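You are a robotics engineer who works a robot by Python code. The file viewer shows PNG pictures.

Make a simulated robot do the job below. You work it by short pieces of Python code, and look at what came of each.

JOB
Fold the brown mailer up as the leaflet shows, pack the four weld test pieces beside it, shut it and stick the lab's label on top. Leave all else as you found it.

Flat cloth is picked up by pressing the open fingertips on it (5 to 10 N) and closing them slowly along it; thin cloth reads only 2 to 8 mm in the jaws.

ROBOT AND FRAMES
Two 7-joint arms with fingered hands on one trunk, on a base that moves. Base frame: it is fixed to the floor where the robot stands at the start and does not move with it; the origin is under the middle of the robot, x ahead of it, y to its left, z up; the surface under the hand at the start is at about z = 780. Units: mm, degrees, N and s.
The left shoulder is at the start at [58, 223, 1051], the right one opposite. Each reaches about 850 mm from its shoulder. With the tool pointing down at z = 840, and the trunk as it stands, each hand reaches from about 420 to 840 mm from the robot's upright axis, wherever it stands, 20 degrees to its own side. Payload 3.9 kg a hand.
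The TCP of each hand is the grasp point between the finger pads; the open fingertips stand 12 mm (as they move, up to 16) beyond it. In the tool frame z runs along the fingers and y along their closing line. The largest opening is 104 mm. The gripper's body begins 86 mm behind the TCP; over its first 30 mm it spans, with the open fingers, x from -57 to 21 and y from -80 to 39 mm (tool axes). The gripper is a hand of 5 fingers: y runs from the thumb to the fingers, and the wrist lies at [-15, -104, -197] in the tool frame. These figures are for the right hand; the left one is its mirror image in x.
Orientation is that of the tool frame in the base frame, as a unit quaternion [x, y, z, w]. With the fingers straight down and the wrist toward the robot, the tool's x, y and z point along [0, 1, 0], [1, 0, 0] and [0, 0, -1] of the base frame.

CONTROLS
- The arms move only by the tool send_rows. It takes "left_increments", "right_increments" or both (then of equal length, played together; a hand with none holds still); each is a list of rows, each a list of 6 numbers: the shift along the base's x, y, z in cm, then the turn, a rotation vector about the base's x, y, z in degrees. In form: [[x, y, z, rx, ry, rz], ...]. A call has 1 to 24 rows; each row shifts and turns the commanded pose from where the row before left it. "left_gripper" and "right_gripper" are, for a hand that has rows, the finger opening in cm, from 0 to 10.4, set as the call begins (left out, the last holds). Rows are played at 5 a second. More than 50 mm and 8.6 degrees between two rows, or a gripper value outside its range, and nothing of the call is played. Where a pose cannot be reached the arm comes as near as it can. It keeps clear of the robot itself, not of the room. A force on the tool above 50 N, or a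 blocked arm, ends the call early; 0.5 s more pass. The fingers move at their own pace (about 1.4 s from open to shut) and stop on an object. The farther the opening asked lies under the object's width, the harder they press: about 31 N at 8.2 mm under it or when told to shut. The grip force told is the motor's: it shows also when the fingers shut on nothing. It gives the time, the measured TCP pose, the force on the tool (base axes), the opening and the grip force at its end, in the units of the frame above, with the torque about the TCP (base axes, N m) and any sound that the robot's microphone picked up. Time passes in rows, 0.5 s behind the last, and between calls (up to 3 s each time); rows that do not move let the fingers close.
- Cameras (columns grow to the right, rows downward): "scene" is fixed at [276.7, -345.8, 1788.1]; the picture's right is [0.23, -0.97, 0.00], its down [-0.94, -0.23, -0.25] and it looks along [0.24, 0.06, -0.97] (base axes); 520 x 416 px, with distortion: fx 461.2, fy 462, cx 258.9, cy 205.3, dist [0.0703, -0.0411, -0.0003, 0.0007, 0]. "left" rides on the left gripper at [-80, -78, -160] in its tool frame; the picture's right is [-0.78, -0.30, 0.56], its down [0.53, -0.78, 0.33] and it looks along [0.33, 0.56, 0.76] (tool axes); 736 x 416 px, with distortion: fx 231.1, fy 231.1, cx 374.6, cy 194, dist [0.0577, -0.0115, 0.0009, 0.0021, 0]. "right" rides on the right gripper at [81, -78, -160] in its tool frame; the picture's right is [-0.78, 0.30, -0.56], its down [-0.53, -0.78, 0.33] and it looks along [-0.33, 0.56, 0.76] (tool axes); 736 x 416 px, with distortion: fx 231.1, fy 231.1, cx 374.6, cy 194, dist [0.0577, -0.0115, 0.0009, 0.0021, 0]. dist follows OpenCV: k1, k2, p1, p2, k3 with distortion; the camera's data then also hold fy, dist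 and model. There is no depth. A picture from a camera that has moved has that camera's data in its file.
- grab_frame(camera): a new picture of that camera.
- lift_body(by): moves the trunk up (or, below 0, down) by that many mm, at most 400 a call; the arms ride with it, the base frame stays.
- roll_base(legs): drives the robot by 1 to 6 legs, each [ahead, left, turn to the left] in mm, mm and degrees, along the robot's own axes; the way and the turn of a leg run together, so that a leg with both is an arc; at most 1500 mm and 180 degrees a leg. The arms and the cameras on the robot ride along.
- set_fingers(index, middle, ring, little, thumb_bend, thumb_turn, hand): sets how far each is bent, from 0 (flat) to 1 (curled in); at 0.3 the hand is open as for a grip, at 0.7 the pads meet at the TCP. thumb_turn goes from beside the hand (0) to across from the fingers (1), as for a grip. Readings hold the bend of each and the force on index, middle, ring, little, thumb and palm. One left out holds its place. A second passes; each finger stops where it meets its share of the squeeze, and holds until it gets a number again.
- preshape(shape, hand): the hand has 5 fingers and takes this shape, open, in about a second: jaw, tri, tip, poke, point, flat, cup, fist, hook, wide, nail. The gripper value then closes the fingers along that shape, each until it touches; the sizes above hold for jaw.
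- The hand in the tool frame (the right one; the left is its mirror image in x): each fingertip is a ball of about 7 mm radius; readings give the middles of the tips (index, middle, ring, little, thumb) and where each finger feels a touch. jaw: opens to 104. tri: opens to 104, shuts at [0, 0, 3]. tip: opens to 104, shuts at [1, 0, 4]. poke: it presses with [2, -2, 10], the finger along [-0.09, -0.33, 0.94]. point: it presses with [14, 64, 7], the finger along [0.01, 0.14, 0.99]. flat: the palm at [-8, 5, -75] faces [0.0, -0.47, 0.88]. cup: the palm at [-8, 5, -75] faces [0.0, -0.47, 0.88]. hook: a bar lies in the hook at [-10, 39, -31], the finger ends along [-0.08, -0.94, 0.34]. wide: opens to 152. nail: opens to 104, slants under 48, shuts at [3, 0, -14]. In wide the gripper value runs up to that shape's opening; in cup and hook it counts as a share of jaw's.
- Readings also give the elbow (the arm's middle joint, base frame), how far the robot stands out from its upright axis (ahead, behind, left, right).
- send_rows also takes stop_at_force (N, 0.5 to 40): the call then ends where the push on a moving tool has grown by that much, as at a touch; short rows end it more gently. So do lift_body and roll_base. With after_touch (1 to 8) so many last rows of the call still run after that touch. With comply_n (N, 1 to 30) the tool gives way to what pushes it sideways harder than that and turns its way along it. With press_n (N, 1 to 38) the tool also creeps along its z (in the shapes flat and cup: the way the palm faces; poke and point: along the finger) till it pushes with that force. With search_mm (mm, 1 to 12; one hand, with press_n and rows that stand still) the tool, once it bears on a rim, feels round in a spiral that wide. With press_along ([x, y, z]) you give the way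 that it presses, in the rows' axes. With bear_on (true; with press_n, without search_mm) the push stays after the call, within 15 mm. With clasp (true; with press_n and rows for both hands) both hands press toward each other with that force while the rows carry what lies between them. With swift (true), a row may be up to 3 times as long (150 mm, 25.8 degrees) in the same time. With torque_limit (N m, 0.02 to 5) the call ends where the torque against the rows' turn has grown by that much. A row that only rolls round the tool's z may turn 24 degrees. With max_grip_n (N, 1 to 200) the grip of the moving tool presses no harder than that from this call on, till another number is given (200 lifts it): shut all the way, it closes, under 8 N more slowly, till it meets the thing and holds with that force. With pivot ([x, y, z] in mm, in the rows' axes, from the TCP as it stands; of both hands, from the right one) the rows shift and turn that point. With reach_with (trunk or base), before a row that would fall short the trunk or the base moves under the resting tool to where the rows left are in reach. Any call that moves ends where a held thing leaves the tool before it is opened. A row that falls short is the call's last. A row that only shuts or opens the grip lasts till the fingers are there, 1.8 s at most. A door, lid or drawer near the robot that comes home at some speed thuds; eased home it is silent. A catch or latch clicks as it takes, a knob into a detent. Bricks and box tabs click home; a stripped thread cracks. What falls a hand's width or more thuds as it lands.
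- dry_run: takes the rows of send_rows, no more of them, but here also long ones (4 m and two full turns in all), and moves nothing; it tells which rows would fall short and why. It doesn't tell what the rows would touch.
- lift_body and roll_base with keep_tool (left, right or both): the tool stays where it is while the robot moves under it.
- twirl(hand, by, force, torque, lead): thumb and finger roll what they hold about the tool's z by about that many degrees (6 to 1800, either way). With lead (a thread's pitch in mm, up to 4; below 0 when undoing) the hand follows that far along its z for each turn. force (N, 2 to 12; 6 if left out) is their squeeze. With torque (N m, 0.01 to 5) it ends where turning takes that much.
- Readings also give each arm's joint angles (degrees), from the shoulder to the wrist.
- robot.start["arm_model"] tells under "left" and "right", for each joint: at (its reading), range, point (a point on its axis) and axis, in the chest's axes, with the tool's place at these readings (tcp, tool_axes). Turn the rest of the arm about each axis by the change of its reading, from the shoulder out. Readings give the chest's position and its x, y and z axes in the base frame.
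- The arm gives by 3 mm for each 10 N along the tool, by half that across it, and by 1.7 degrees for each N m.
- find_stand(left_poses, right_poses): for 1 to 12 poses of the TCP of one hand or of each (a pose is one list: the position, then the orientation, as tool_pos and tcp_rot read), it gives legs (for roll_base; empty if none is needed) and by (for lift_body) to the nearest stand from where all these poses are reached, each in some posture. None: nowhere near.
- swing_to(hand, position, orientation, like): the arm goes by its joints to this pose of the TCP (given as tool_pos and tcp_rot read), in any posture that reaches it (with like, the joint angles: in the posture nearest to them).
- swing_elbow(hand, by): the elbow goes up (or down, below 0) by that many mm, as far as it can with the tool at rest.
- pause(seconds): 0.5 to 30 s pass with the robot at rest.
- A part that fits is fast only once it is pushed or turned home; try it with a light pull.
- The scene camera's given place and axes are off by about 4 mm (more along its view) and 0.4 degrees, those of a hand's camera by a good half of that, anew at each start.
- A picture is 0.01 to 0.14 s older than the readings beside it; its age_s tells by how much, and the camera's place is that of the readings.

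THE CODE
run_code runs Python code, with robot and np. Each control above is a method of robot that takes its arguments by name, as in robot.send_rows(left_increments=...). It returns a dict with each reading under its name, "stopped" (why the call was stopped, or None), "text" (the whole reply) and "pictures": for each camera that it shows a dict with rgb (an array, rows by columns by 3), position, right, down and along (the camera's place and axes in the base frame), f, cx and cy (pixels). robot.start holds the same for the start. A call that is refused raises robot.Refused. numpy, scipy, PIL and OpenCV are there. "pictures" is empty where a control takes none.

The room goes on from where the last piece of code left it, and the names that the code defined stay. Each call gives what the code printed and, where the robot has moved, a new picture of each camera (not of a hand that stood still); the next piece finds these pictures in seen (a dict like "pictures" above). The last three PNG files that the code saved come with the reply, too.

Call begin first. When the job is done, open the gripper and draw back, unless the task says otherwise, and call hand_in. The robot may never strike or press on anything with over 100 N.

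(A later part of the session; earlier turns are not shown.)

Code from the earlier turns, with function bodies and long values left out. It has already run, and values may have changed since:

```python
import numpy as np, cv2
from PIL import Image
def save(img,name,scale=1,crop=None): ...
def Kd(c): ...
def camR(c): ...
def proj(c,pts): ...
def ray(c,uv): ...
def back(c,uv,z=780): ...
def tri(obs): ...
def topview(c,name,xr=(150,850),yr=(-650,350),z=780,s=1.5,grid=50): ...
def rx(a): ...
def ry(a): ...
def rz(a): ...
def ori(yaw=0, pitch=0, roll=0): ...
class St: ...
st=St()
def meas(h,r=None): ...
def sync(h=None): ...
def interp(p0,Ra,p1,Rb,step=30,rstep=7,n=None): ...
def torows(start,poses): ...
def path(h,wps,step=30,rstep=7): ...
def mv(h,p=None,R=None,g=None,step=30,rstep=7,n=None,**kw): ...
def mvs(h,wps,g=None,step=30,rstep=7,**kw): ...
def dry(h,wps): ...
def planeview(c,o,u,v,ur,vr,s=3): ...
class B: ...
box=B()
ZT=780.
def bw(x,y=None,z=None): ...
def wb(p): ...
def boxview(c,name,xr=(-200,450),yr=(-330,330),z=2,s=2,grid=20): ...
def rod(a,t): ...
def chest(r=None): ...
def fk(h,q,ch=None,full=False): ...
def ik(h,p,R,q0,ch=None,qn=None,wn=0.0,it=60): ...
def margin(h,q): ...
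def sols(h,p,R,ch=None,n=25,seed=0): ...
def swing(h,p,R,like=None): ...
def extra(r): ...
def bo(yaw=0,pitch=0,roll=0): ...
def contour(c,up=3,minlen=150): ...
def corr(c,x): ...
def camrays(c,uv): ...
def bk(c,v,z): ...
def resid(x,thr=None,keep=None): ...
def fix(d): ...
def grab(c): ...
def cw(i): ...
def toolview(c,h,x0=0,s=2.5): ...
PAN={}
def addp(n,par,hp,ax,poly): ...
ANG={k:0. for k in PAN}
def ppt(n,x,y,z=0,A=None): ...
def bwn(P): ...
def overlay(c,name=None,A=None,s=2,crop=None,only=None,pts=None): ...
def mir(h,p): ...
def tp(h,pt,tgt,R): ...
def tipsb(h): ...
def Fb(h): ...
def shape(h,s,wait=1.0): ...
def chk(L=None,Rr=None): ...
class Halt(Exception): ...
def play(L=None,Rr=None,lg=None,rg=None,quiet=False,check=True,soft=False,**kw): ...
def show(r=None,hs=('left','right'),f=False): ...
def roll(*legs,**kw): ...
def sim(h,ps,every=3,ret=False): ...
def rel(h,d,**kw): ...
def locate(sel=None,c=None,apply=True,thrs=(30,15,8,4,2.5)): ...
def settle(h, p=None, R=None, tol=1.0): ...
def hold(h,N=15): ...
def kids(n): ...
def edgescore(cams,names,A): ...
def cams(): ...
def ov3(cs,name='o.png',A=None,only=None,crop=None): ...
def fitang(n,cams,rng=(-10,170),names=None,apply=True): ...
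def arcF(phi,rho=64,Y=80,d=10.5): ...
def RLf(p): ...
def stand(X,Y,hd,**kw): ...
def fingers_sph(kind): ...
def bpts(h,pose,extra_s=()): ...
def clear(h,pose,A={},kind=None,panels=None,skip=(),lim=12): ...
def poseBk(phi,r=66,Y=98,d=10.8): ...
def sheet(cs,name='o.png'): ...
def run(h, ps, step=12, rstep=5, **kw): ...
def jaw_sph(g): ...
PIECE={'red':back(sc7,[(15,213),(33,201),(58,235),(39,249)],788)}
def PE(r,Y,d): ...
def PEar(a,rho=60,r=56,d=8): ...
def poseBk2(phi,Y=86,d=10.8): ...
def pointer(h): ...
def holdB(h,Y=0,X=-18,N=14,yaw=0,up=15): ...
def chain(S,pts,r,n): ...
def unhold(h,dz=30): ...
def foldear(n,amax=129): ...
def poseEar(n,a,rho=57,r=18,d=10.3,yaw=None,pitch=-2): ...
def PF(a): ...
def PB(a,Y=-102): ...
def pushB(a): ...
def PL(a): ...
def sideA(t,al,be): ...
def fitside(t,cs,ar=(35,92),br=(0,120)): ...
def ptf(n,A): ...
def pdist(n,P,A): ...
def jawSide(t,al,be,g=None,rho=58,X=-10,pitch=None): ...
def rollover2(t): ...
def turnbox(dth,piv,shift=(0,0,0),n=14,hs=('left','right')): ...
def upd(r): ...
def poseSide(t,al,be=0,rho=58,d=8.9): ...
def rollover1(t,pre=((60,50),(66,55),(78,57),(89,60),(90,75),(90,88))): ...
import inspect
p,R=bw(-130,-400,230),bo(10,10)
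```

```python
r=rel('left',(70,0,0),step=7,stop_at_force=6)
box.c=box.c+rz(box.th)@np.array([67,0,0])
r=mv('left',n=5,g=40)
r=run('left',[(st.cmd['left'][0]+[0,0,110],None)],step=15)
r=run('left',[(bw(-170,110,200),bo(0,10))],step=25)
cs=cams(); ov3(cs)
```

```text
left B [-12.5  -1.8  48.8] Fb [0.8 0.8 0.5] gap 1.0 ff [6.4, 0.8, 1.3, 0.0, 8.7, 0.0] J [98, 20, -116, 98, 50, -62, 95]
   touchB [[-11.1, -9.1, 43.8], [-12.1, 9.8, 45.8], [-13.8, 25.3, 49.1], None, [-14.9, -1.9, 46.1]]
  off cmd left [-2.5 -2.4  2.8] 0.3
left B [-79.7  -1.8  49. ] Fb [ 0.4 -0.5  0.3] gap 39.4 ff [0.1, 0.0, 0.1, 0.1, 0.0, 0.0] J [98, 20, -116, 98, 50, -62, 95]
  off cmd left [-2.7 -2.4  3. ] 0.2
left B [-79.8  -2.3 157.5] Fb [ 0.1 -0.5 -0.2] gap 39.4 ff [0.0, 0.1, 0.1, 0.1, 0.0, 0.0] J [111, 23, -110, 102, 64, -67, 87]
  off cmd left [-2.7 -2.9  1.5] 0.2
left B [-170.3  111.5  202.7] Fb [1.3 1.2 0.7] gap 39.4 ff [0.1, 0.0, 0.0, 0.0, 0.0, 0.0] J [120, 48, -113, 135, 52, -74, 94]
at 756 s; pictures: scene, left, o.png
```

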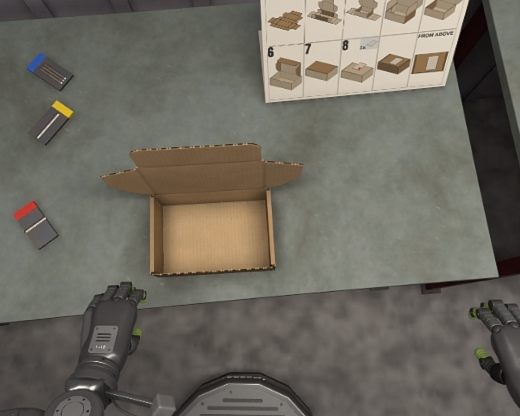

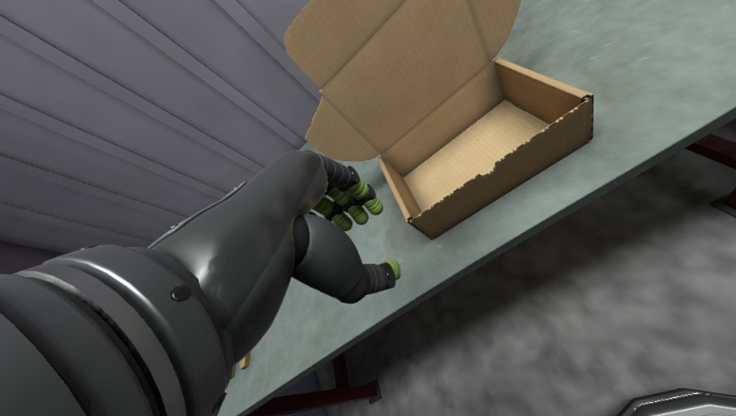

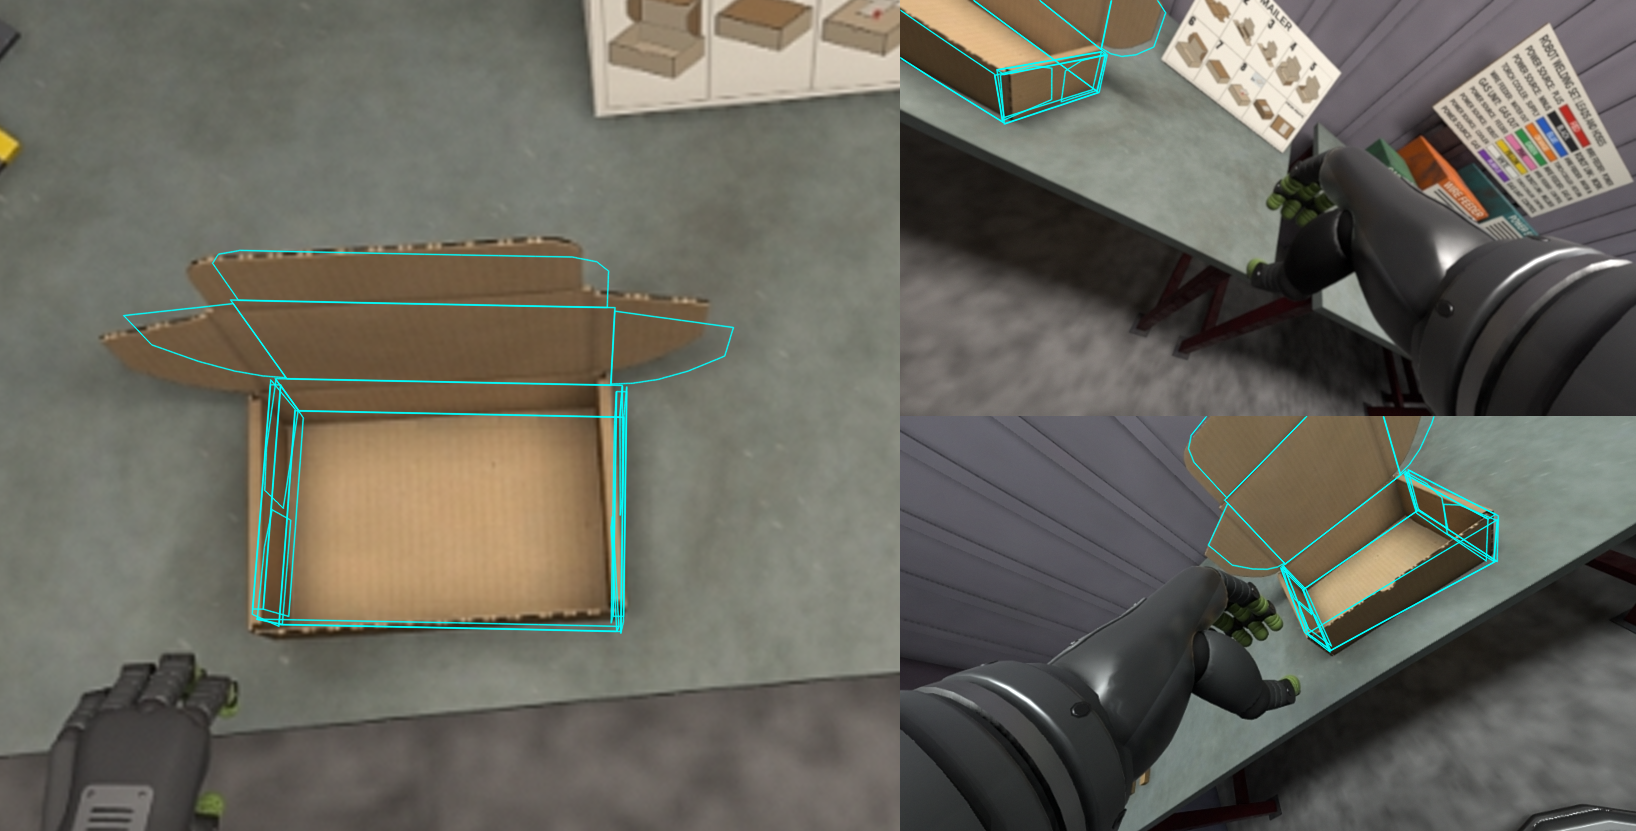

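```python
from scipy.optimize import minimize
from scipy.ndimage import map_coordinates
def grads(c,s=1.0):
    k='g%.1f'%s
    if k not in c:
        a=cv2.GaussianBlur(c['rgb'].astype(np.float32),(0,0),s); c[k]=(np.gradient(a,axis=1),np.gradient(a,axis=0))
    return c[k]
def segscore(c,segs,s=1.0,cap=16):
    g=grads(c,s); tot=0
    for P in segs:
        uv=proj(c,P); T=np.gradient(uv,axis=0); L=np.linalg.norm(T,axis=1); N=np.c_[T[:,1],-T[:,0]]/(L[:,None]+1e-9)
        H,W=c['rgb'].shape[:2]; k=(uv[:,0]>1)&(uv[:,1]>1)&(uv[:,0]<W-2)&(uv[:,1]<H-2)&((P-c['position'])@c['along']>20)
        if k.sum()<2: continue
        u=uv[k].astype(np.float32)[None]
        gx=cv2.remap(g[0],u[...,0],u[...,1],cv2.INTER_LINEAR)[0]; gy=cv2.remap(g[1],u[...,0],u[...,1],cv2.INTER_LINEAR)[0]
        m=np.linalg.norm(gx*N[k,:1]+gy*N[k,1:],axis=1)*s; tot+=(cap*np.tanh(m/cap)).sum()
    return tot
def boxsegs(cb,shut=False):
    S=[]; L=lambda a,b:S.append(np.linspace(a,b,max(3,int(np.linalg.norm(np.array(a)-np.array(b))/5))))
    for sg in (1,-1):
        L((-78,sg*124.6,83),(78,sg*124.6,83))
        if not shut: L((-72,sg*114.6,83),(72,sg*114.6,83))
        if sg*cb[1]>130: L((-78,sg*124.6,0.5),(78,sg*124.6,0.5)); L((79,sg*124.6,2),(79,sg*124.6,82))
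        if (cb[0]<-85) != (sg*cb[1]>130) : L((-80,sg*124.6,2),(-80,sg*124.6,80))
    if cb[0]<-85: L((-80.7,-120,0.5),(-80.7,120,0.5))
    return S
def relocate(cs,lid=True,shut=False,A=None):
    c0,t0=box.c.copy(),box.th; A=dict(ANG if A is None else A)
    cbs=[wb(c['position']) for c in cs]; SS=[boxsegs(cb,shut) for cb in cbs]
    def f(x,s):
        T=lambda P:(P+[0,0,ZT])@rz(t0+x[2]).T+c0+[x[0],x[1],0]; tot=0; ex=[]
        if lid:
            B={**A,'lid':A['lid']+x[3]}
            for n in ('tuck','wL','wR'):
                R,t=ptf(n,B); P=PAN[n][3]@R.T+t
                ex+=[np.linspace(P[i],P[i+1],max(3,int(np.linalg.norm(P[i]-P[i+1])/5))) for i in range(len(P)-1)]
        for c,S in zip(cs,SS): tot+=segscore(c,[T(P) for P in S+ex],s)
        return -tot
    x=np.zeros(4)
    for s,d in ((4.,6),(2.,3),(1.,1.5)):
        x=minimize(f,x,args=(s,),method='Nelder-Mead',options=dict(initial_simplex=x+np.r_[np.zeros((1,4)),np.diag([d,d,d/2,d/2])],xatol=0.05,fatol=1)).x
    box.c=c0+[x[0],x[1],0]; box.th=t0+x[2]
    if lid: ANG['lid']=A['lid']+x[3]
    print('relocate',np.round(x,1),np.round(box.c,1),round(box.th,1))
box.th+=4; box.c=box.c+rz(box.th)@np.array([0,7,0])
relocate(cs); ov3(cs)
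```

```text
relocate [-0.3 -1.6  0.8 -1.5] [ 422.5 -204.5    0. ] 16.9
at 756 s; pictures: o.png
```

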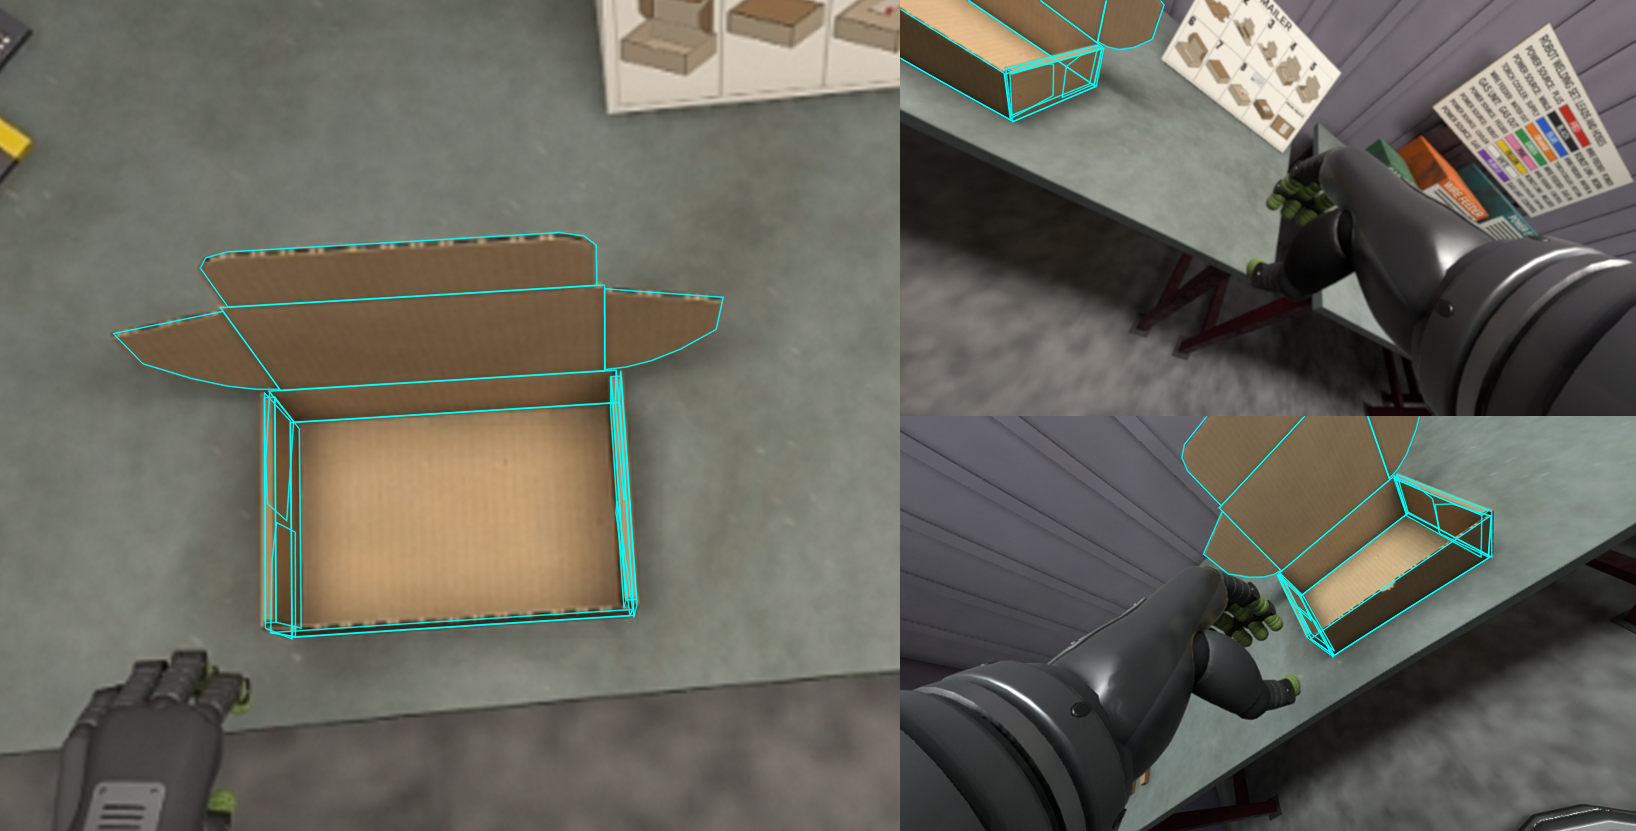

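```python
print(wb(list(st.r['robot x, y, heading'][:2])+[780]), st.r['robot x, y, heading'])
show(f=False) if False else None
r=run('left',[(bw(-170,260,220),bo(-5,5))],step=30)
stand(-560,230,0)
show()
r=run('left',[(bw(20,470,130),bo(0,0))],step=30,lg=70)
cs=cams(); sheet(cs); topview(cs[2],'t.png',xr=(250,800),yr=(50,400),z=788,s=2)
```

```text
[-611.35675006    4.00219573    0.        ] [-163.8, -377.9, 12.3]
left B [-172.7  259.6  223.7] Fb [-0.  -1.1 -1.1] gap 39.4 ff [0.1, 0.0, 0.0, 0.0, 0.1, 0.1] J [129, 79, -114, 134, 67, -69, 59]
  off cmd left [-2.5 -1.2  3.7] 0.2
robot [-181.5, -147.8, 17.0] [-562.  229.    0.] None
left B [-145.7  518.9  225.8] Fb [-1.6  0.7 -0.1] gap 39.4 ff [0.0, 0.1, 0.0, 0.0, 0.0, 0.1] J [129, 78, -114, 134, 67, -69, 60]
right B [-137.6 -169.4  239.1] Fb [-0.2 -0.3  0.8] gap 45.7 ff [0.0, 0.0, 0.0, 0.0, 0.1, 0.1] J [48, 105, -41, 127, 74, -40, 35]
left B [ 20.5 469.6 125.6] Fb [-0.5  0.  -0.4] gap 70.1 ff [0.1, 0.0, 0.0, 0.0, 0.0, 0.0] J [109, 47, -116, 97, 65, -51, 61]
  off cmd left [ 0.6 -0.2 -4.4] 0.2
at 763 s; pictures: scene, right, left, o.png, t.png
```

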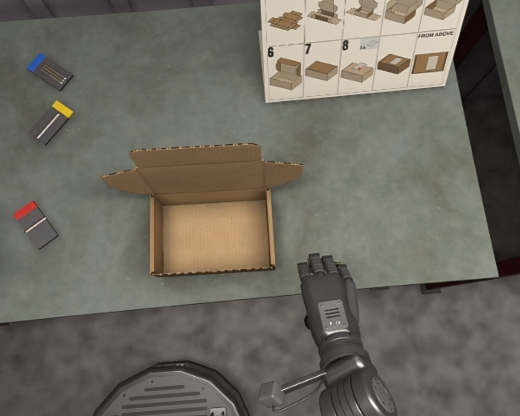

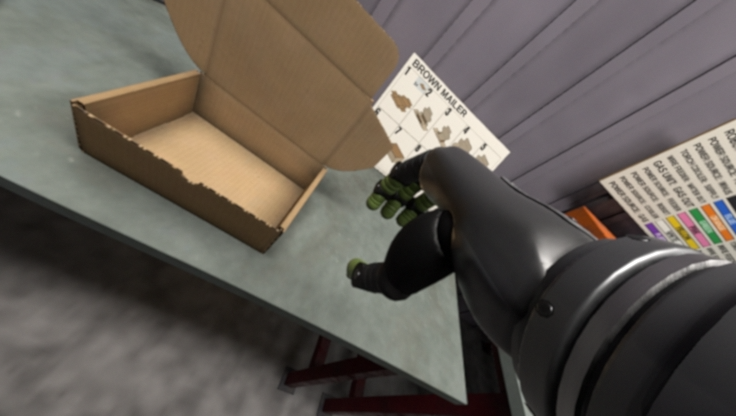

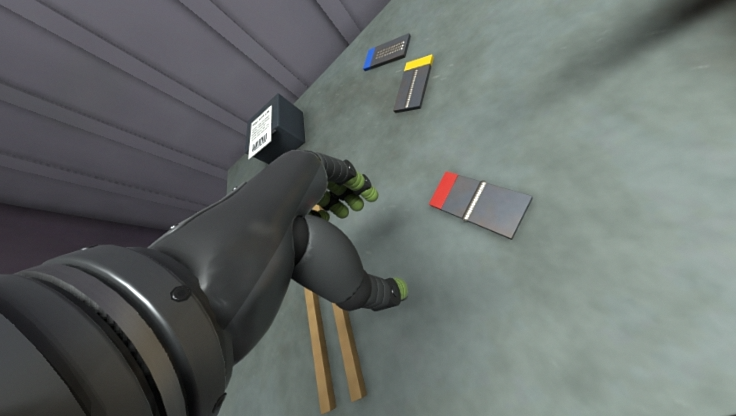

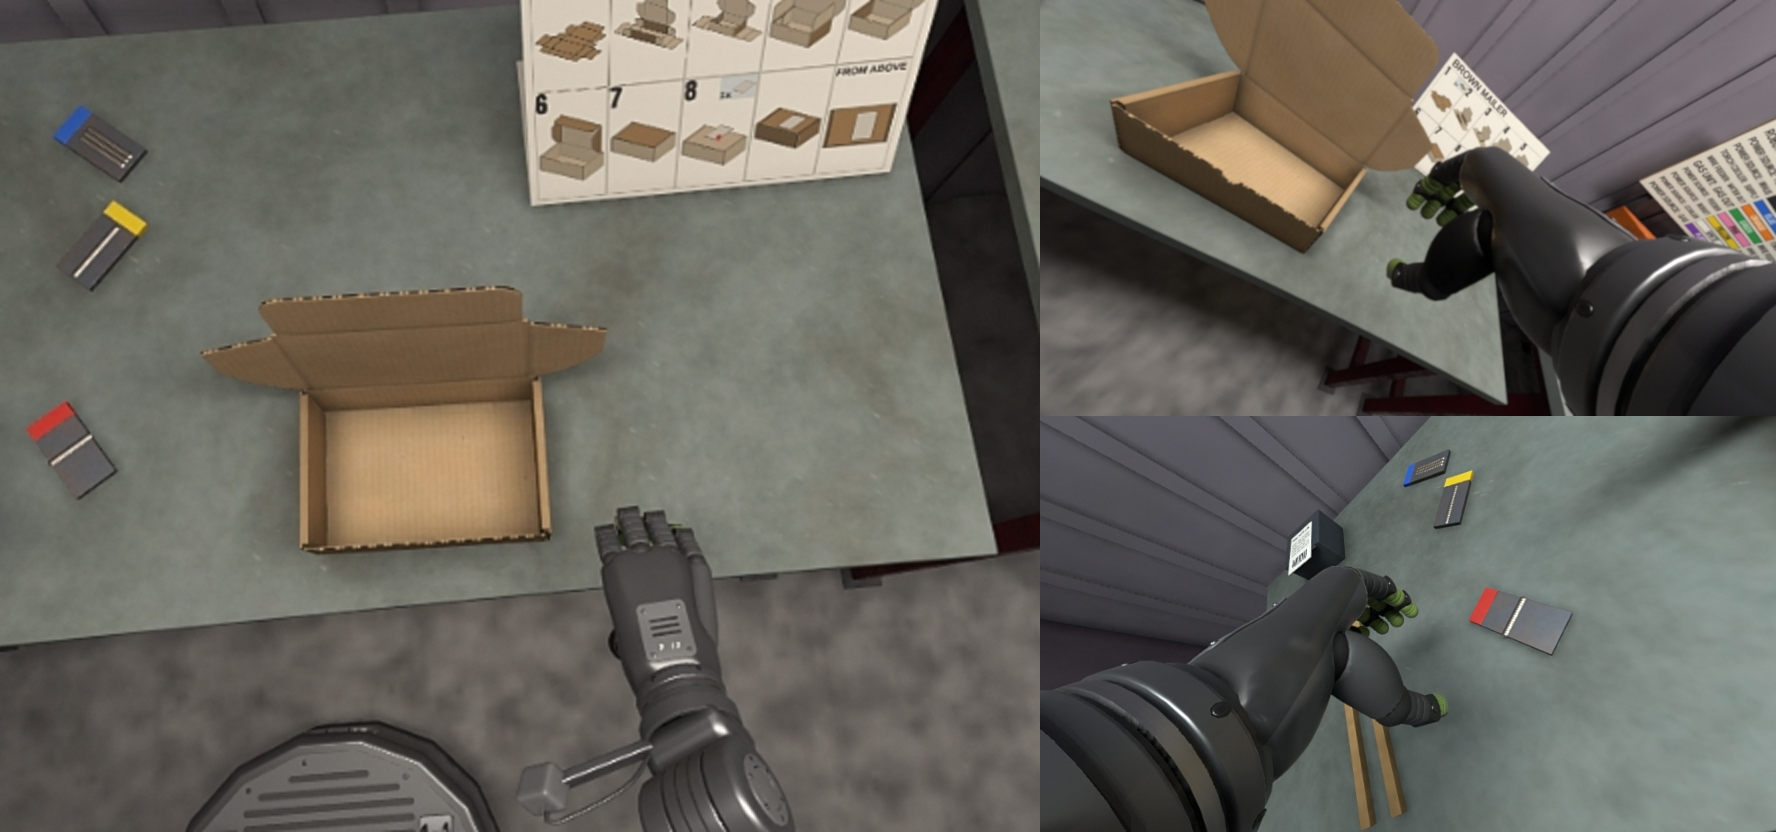

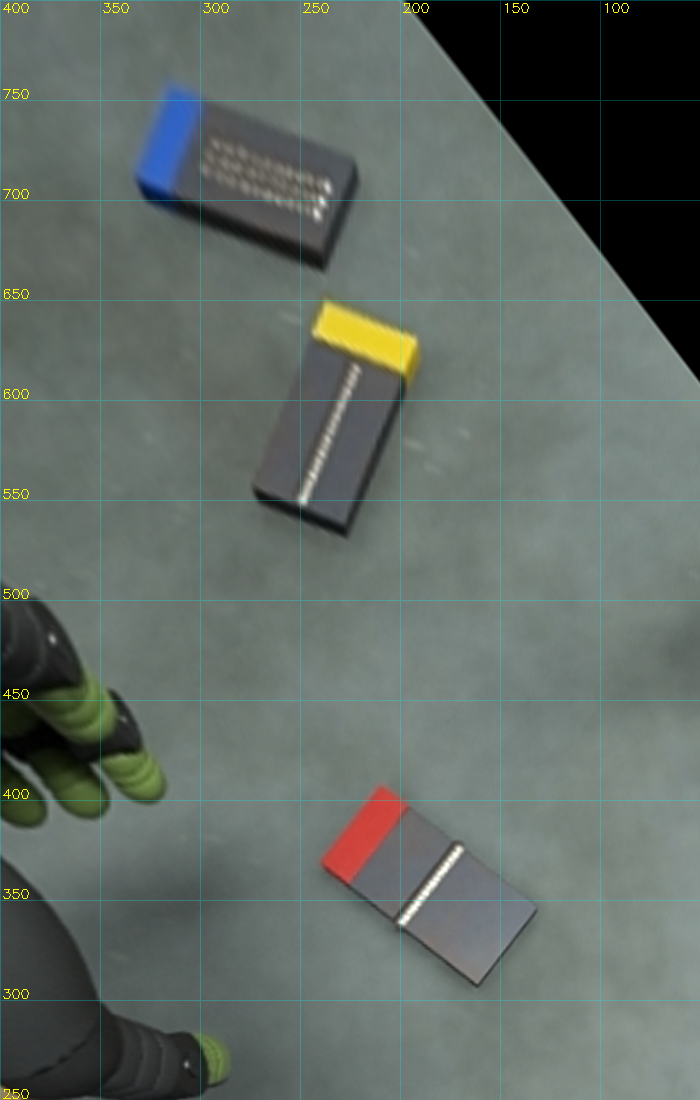

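```python
save(cs[2]['rgb'],'a.png',7,(420,160,545,250))
save(cs[2]['rgb'],'b.png',9,(355,25,445,120))
save(cs[2]['rgb'],'c.png',9,(235,85,320,170))
C1=cs
```

```text
at 763 s; pictures: a.png, b.png, c.png
```

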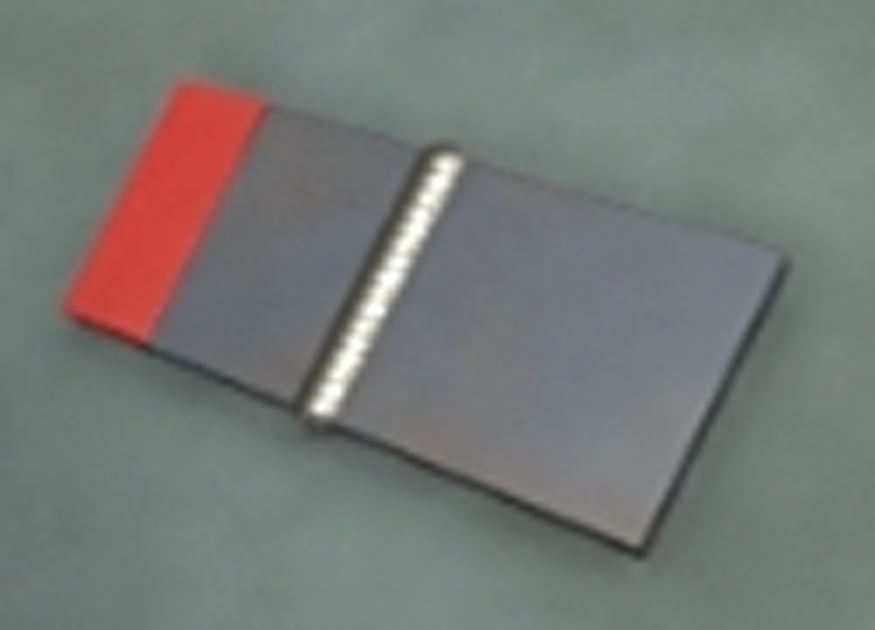

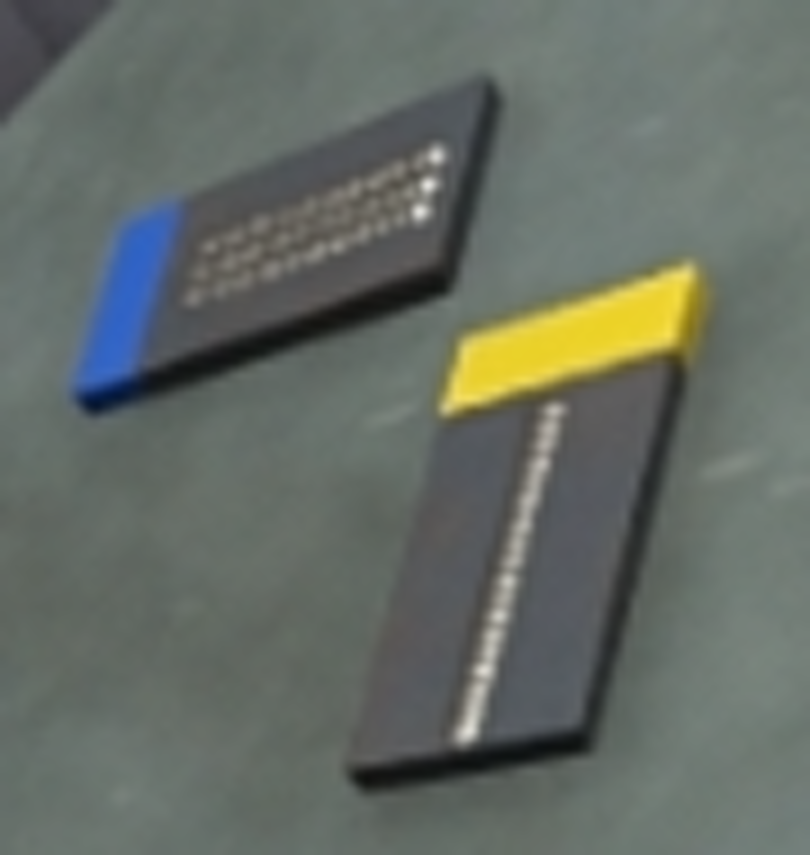

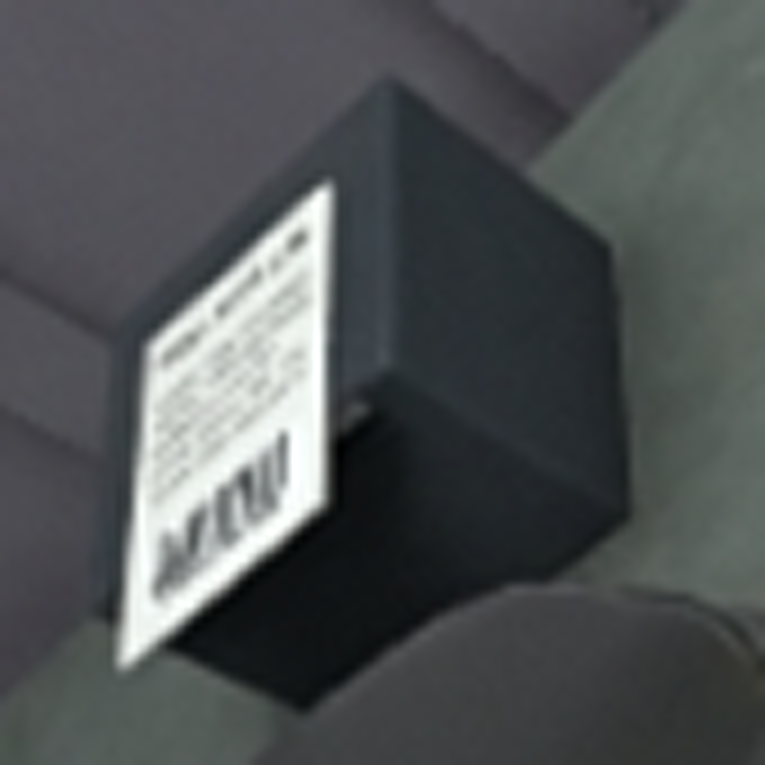

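```python
def cp(xy,s,o): return (np.array(xy,float)+0.5)/s-0.5+np.array(o)
c=C1[2]
def thick(c,top,bot):
    B=back(c,bot,ZT); zs=np.arange(0,15,0.25)
    e=[np.linalg.norm(proj(c,np.array([B.ravel()+[0,0,z]]))[0]-top) for z in zs]; return zs[int(np.argmin(e))]
P={'red':(7,(420,160),[(183,78),(785,252),(638,545),(64,308)],[None,(792,263),(645,558),(68,320)]),
   'yellow':(9,(355,25),[(460,338),(694,262),(583,728),(348,766)],[None,(708,287),(595,750),(360,790)]),
   'blue':(9,(355,25),[(128,215),(485,72),(440,262),(76,388)],[None,(502,97),(453,292),(90,415)])}
def rect(Q):
    cen=Q.mean(0); a=(Q[1]-Q[0]+Q[2]-Q[3])/2; b=(Q[3]-Q[0]+Q[2]-Q[1])/2
    if np.linalg.norm(a)<np.linalg.norm(b): a,b=b,a
    return cen,np.degrees(np.arctan2(a[1],a[0])),np.linalg.norm(a),np.linalg.norm(b)
PC={}
for n,(s,o,T,B) in P.items():
    th=[thick(c,cp(t,s,o),cp(b,s,o)) for t,b in zip(T,B) if b]
    Q=np.array([back(c,cp(t,s,o),ZT+np.mean(th)).ravel() for t in T]); cen,yaw,L,W=rect(Q); PC[n]=(cen,yaw)
    print(n,th,np.round(cen,1),round(yaw,1),round(L,1),round(W,1),'box',np.round(wb(cen)),round(yaw-box.th,1))
shape('left','nail'); r=mv('left',n=6,g=64); print(st.r['left_fingertips'],st.r['left_bend'],st.r['left_finger_gap'])
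```

```text
red [np.float64(5.5), np.float64(9.75), np.float64(4.25)] [358.6 185.6 786.5] -128.0 99.4 49.4 box [ 52. 392.   6.] -144.8
yellow [np.float64(6.25), np.float64(6.0), np.float64(6.5)] [596.1 233.  786.2] 159.0 100.5 50.4 box [293. 368.   6.] 142.1
blue [np.float64(6.5), np.float64(7.25), np.float64(7.5)] [718.4 277.2 787.1] -112.4 99.0 49.6 box [423. 375.   7.] -129.3
left B [ 20.5 469.7 125.7] Fb [ 0.4 -0.7  0.3] gap 63.7 ff [0.1, 0.0, 0.1, 0.0, 0.0, 0.0] J [109, 47, -116, 97, 65, -51, 61]
  off cmd left [ 0.6 -0.1 -4.3] 0.2
[[0.5, 38.9, -1.8], [9.1, -3.7, -46.8], [25.0, -7.4, -55.4], [36.1, -7.9, -62.3], [-0.3, -39.6, -3.1]] [0.48, 0.93, 0.95, 0.96, 0.39, 1.0] 63.7
at 767 s; pictures: scene, left
```

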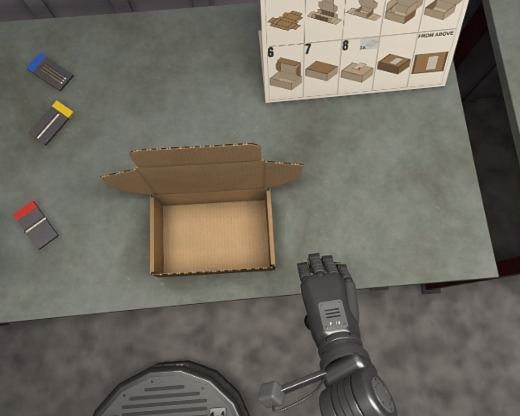

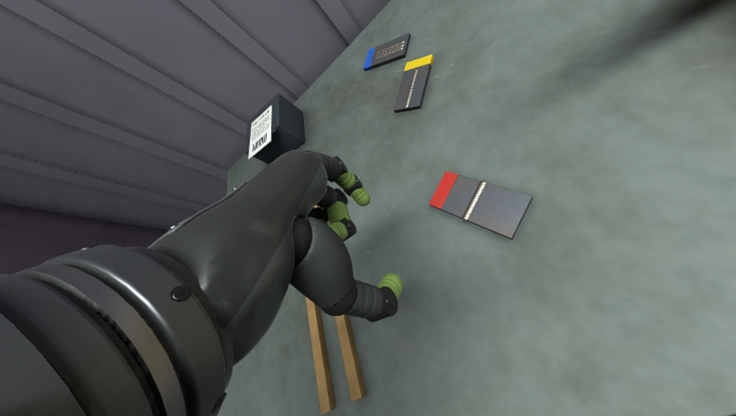

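```python
shape('left','jaw',0.5)
def gpose(n,z,yaw,h='left'):
    cen,_=PC[n]; R=ori(yaw,0); return (np.r_[cen[:2],ZT+z]-R@mir(h,(-2.5,0,0)),R)
yr=PC['red'][1]+90
r=run('left',[gpose('red',50,yr)],step=25,lg=68); settle('left')
def drawpiece(c,n,img=None,T=6):
    cen,yaw=PC[n]; Q=np.array([[50,25,0],[50,-25,0],[-50,-25,0],[-50,25,0.]])@rz(yaw).T+np.r_[cen[:2],ZT+T]
    return proj(c,Q)
def showpiece(c,n,name='a.png',s=4,m=40):
    uv=drawpiece(c,n); lo=np.maximum(uv.min(0)-m,0).astype(int); hi=np.minimum(uv.max(0)+m,c['rgb'].shape[1::-1]).astype(int)
    a=np.ascontiguousarray(cv2.resize(c['rgb'][lo[1]:hi[1],lo[0]:hi[0]],None,fx=s,fy=s,interpolation=cv2.INTER_CUBIC))
    cv2.polylines(a,[np.round((uv-lo+0.5)*s-0.5).astype(np.int32)],True,(0,255,255),1); Image.fromarray(a).save(name)
c=grab('left'); showpiece(c,'red'); print(st.r['left_fingertips'])
```

```text
left B [ 50.  390.9  47.3] Fb [0.3 0.2 0.1] gap 68.1 ff [0.1, 0.0, 0.0, 0.0, 0.0, 0.1] J [89, 36, -101, 69, 110, -42, -33]
[[-6.3, 41.0, 3.8], [11.8, 41.1, 4.3], [27.7, 42.4, 0.3], [42.4, 42.6, -13.1], [0.1, -41.7, 3.3]]
at 772 s; pictures: scene, left, a.png
```

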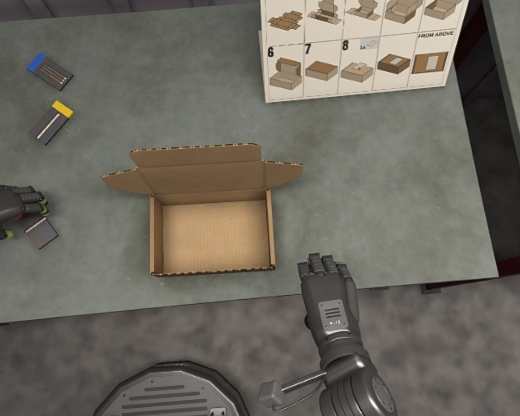

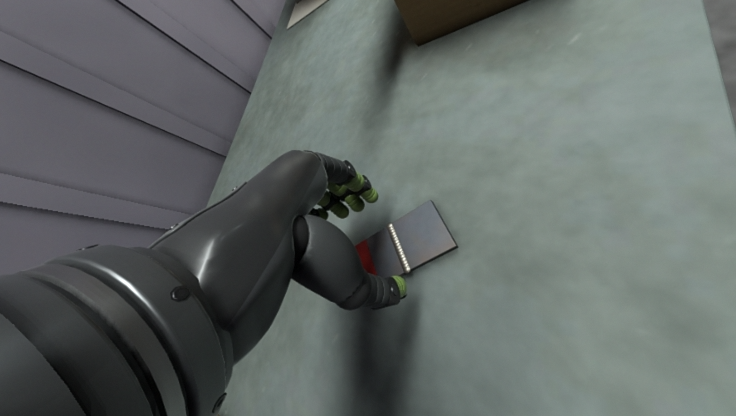

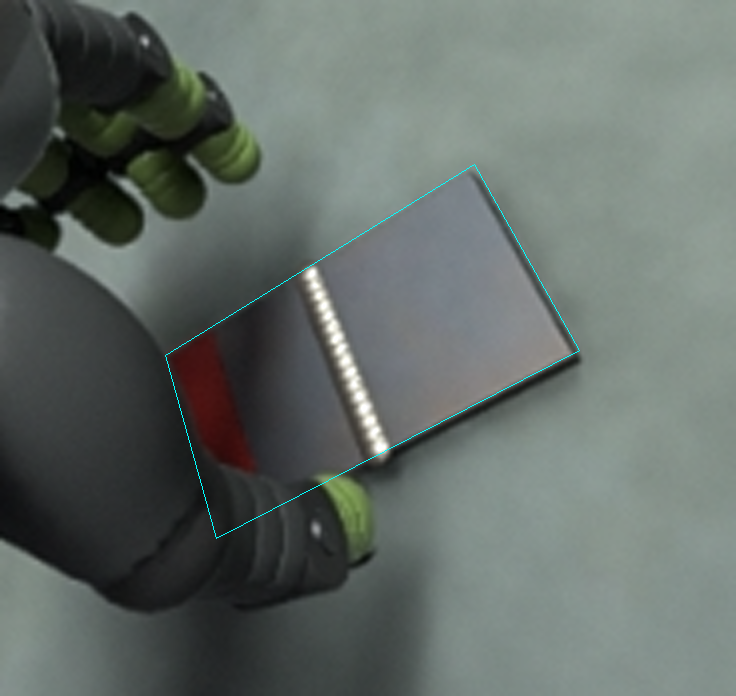

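```python
def pick(n,yaw,h='left',G=16,z0=18):
    run(h,[gpose(n,z0,yaw,h)],step=10,quiet=True); settle(h)
    f0=np.array(st.r[h+'_force'])
    r=mv(h,gpose(n,7,yaw,h)[0],step=1.5,stop_at_force=2.5,check=False,quiet=True); print(r['stopped']); show(r,(h,))
    r=mv(h,n=8,g=0,max_grip_n=G,check=False,soft=True)
    p=st.cmd[h][0]
    r=mv(h,p+[0,0,16],step=4,check=False,soft=True,quiet=True); print(r['stopped'])
    upd(robot.pause(seconds=1.0)); show(st.r,(h,)); print(st.r[h+'_force'],st.r[h+'_ft_torque'],st.r[h+'_fingertips'])
pick('red',yr)
c=grab('left'); save(c['rgb'],'a.png',4,(290,150,520,340))
```

```text
| stopped in row 7 (left hand): the force on the tool changed by as much as was asked; the commanded pose now lies on the row's line, as far along as the tool got
STOPPED: stopped in row 7 (left hand): the force on the tool changed by as much as was asked; the c
left B [ 49.9 392.6  12. ] Fb [-0.2 -0.4  1.3] gap 68.2 ff [0.0, 1.0, 0.0, 0.0, 0.0, 0.0] J [85, 34, -101, 65, 112, -40, -37]
   touchB [None, [80.9, 363.0, 0.6], None, None, None]
stopped in row 7 (left hand): the force on the tool changed by as much as was asked; the commanded pose now lies on the row's line, as far along as the tool got
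STOPPED: stopped in row 7 (left hand): the force on the tool changed by as much as was asked; the c
left B [ 49.9 392.6  12. ] Fb [-0.2 -0.4  1.3] gap 68.2 ff [0.0, 1.0, 0.0, 0.0, 0.0, 0.0] J [85, 34, -101, 65, 112, -40, -37]
   touchB [None, [80.9, 363.0, 0.6], None, None, None]
left B [ 49.7 392.6  12.1] Fb [-0.6  0.5  0.6] gap 44.2 ff [7.9, 4.4, 2.1, 0.0, 14.4, 0.0] J [85, 34, -101, 65, 112, -40, -37]
   touchB [[59.2, 369.0, 7.6], [72.5, 378.8, 8.2], [86.0, 386.7, 7.9], None, [35.5, 412.9, 8.3]]
None
left B [ 49.8 390.   27.3] Fb [-1.4  0.3 -3.3] gap 38.3 ff [6.9, 3.9, 0.7, 0.1, 13.8, 0.0] J [86, 35, -101, 66, 111, -41, -35]
   touchB [[56.7, 369.9, 23.6], [70.8, 379.7, 22.9], [84.5, 387.2, 22.1], None, [38.4, 415.5, 16.1]]
[-1.4, -0.1, -3.3] [-0.05, 0.01, -0.02] [[-6.0, 25.7, 3.0], [10.8, 26.6, 2.4], [27.1, 24.4, 0.8], [43.1, 40.4, -11.9], [0.2, -25.6, 2.1]]
at 781 s; pictures: scene, left, a.png
```

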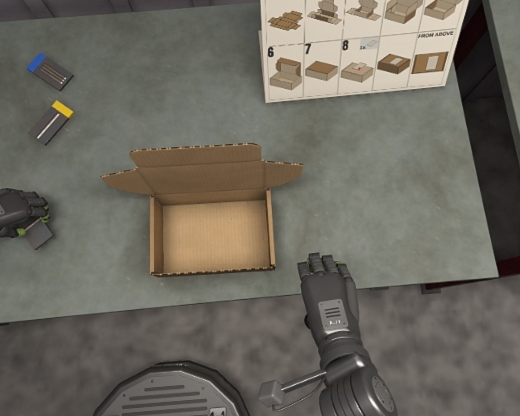

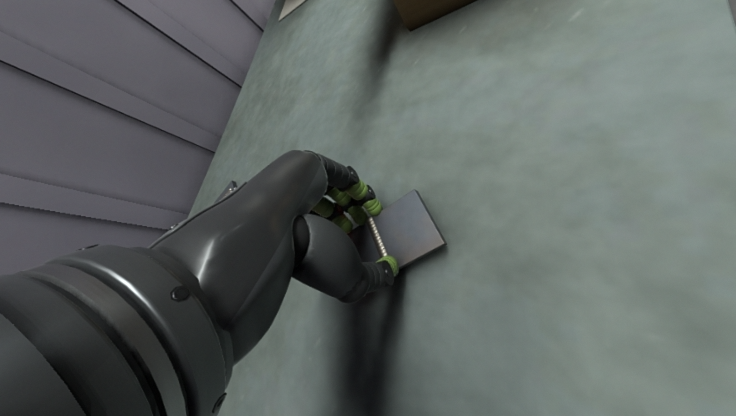

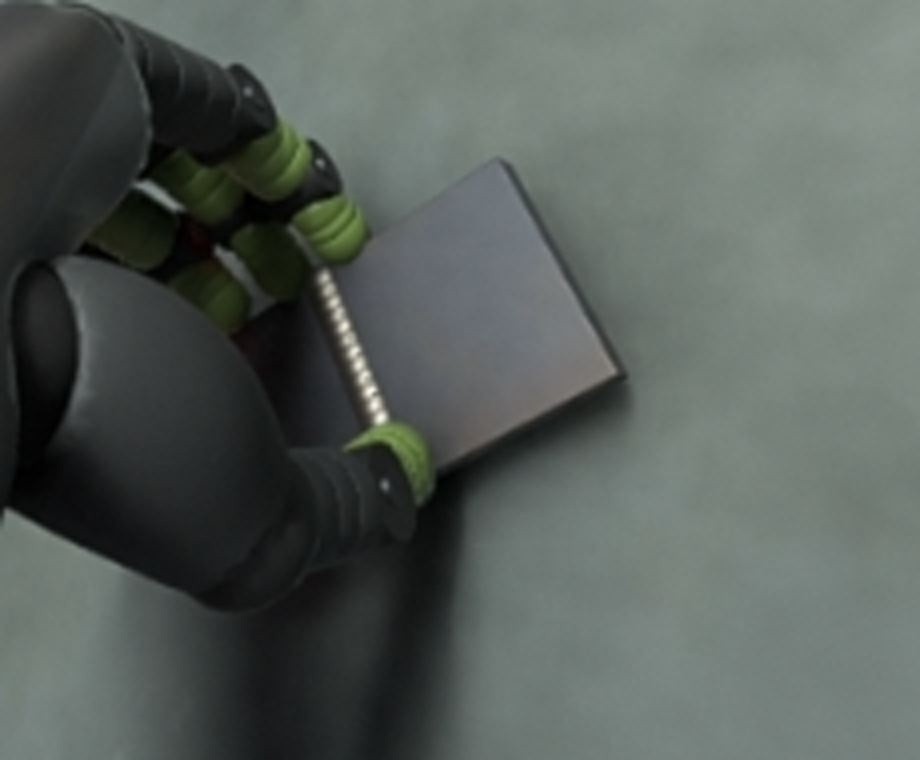

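```python
p=st.cmd['left'][0].copy()
r=mv('left',np.r_[p[:2],ZT+10],step=2,stop_at_force=4,check=False,soft=True); 
r=mv('left',n=6,g=66,check=False,soft=True)
r=run('left',[(np.r_[p[:2],ZT+45],None)],step=10)
shape('left','nail',0.5)
for g in (62,54,48,44,40):
    r=mv('left',n=4,g=g,quiet=True); print(g,st.r['left_fingertips'][0],st.r['left_fingertips'][4],st.r['left_bend'],st.r['left_finger_gap'])
c=grab('left'); showpiece(c,'red')
```

```text
| stopped in row 8 (left hand): the force on the tool changed by as much as was asked; the commanded pose now lies on the row's line, as far along as the tool got
STOPPED: stopped in row 8 (left hand): the force on the tool changed by as much as was asked; the c
left B [ 50.3 390.7  18.7] Fb [-0.1  0.3 -2.4] gap 36.8 ff [7.0, 3.8, 1.9, 0.0, 13.8, 0.1] J [85, 34, -100, 65, 111, -41, -36]
   touchB [[57.9, 369.6, 13.5], [71.0, 379.6, 13.2], [85.7, 389.5, 14.6], None, [38.1, 417.2, 7.8]]
left B [ 49.3 389.5  19.2] Fb [-0.5  0.8  0.3] gap 67.4 ff [0.0, 0.0, 0.1, 0.0, 0.0, 0.0] J [85, 34, -100, 65, 111, -41, -36]
left B [ 47.9 392.2  44.5] Fb [-0.5  0.   0.1] gap 67.3 ff [0.0, 0.0, 0.0, 0.0, 0.0, 0.0] J [88, 36, -100, 68, 110, -43, -34]
62 [0.0, 38.2, -4.1] [0.4, -39.0, -4.3] [0.49, 0.93, 0.95, 0.96, 0.38, 1.0] 61.6
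54 [0.3, 33.8, -9.0] [0.0, -34.6, -10.5] [0.55, 0.93, 0.95, 0.96, 0.38, 1.0] 53.9
48 [-1.2, 31.1, -14.2] [-0.9, -31.7, -13.7] [0.6, 0.93, 0.95, 0.96, 0.38, 1.0] 48.0
44 [-1.5, 28.9, -14.1] [-0.7, -29.7, -15.8] [0.62, 0.93, 0.95, 0.96, 0.4, 1.0] 43.7
40 [-2.4, 28.1, -14.2] [-1.3, -28.2, -15.0] [0.65, 0.93, 0.95, 0.96, 0.43, 1.0] 40.6
at 795 s; pictures: scene, left, a.png
```

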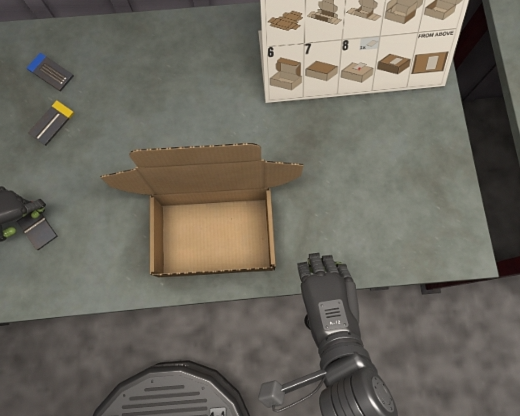

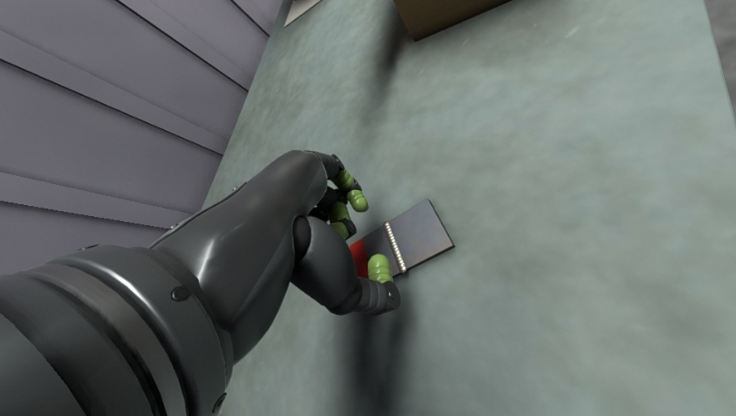

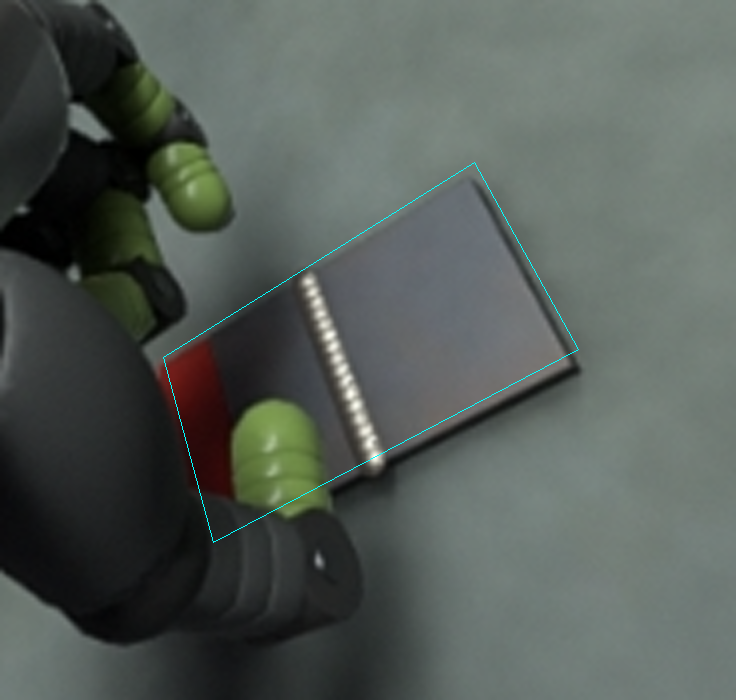

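```python
def fitpiece(cs,n,T=5.5,z0=0,apply=True):
    cen,yaw=PC[n]; K=np.array([[50,25,0],[-50,25,0],[-50,-25,0],[50,-25,0.]])
    def f(x,s):
        Q=K@rz(yaw+x[2]).T+np.r_[cen[:2]+x[:2],ZT+z0]; tot=0
        for c in cs:
            S=[]
            for i in range(4):
                a,b=Q[i],Q[(i+1)%4]; m=int(np.linalg.norm(a-b)/2); nn=np.cross(b-a,[0,0,1])
                S.append(np.linspace(a,b,m)+[0,0,T])
                if nn@(c['position']-a)>0: S.append(np.linspace(a,b,m))
            tot+=segscore(c,S,s,cap=10)
        return -tot
    x=np.zeros(3)
    for s,d in ((2.5,3),(1.2,1.5),(0.7,0.7)):
        x=minimize(f,x,args=(s,),method='Nelder-Mead',options=dict(initial_simplex=x+np.r_[np.zeros((1,3)),np.diag([d,d,d])],xatol=0.05,fatol=1)).x
    if apply: PC[n]=(np.r_[cen[:2]+x[:2],ZT+z0+T],yaw+x[2])
    print('fit',n,np.round(x,1))
fitpiece([c],'red'); showpiece(c,'red','b.png')
def npose(n,z,yaw,h='left'):
    cen,_=PC[n]; R=ori(yaw,0); return (np.r_[cen[:2],ZT+z]-R@mir(h,(1.0,-0.3,0)),R)
yr=PC['red'][1]+90
r=run('left',[npose('red',12,yr)],step=10,lg=56); settle('left'); print(st.r['left_fingertips'])
r=mv('left',npose('red',-8,yr)[0],step=1.5,stop_at_force=2.5,check=False)
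c=grab('left'); showpiece(c,'red')
```

```text
fit red [-0.2  1.9  0.4]
left B [ 52.4 395.6  10.6] Fb [-0.3 -0.3  0.6] gap 55.3 ff [0.1, 0.0, 0.0, 0.1, 0.0, 0.1] J [83, 34, -98, 65, 110, -40, -36]
[[0.1, 34.8, -7.6], [9.0, -3.9, -47.6], [25.3, -7.6, -55.1], [36.3, -7.5, -60.8], [0.2, -35.7, -9.1]]
  | stopped in row 12 (left hand): the force on the tool changed by as much as was asked; the commanded pose now lies on the row's line, as far along as the tool got
STOPPED: stopped in row 12 (left hand): the force on the tool changed by as much as was asked; the 
left B [5.390e+01 3.931e+02 3.000e-01] Fb [ 1.3 -0.6 -0.2] gap 55.3 ff [0.4, 0.0, 0.1, 0.1, 0.0, 0.1] J [83, 34, -99, 64, 110, -39, -37]
   touchB [[71.8, 363.8, 0.8], None, None, None, None]
at 800 s; pictures: scene, left, b.png, a.png
```

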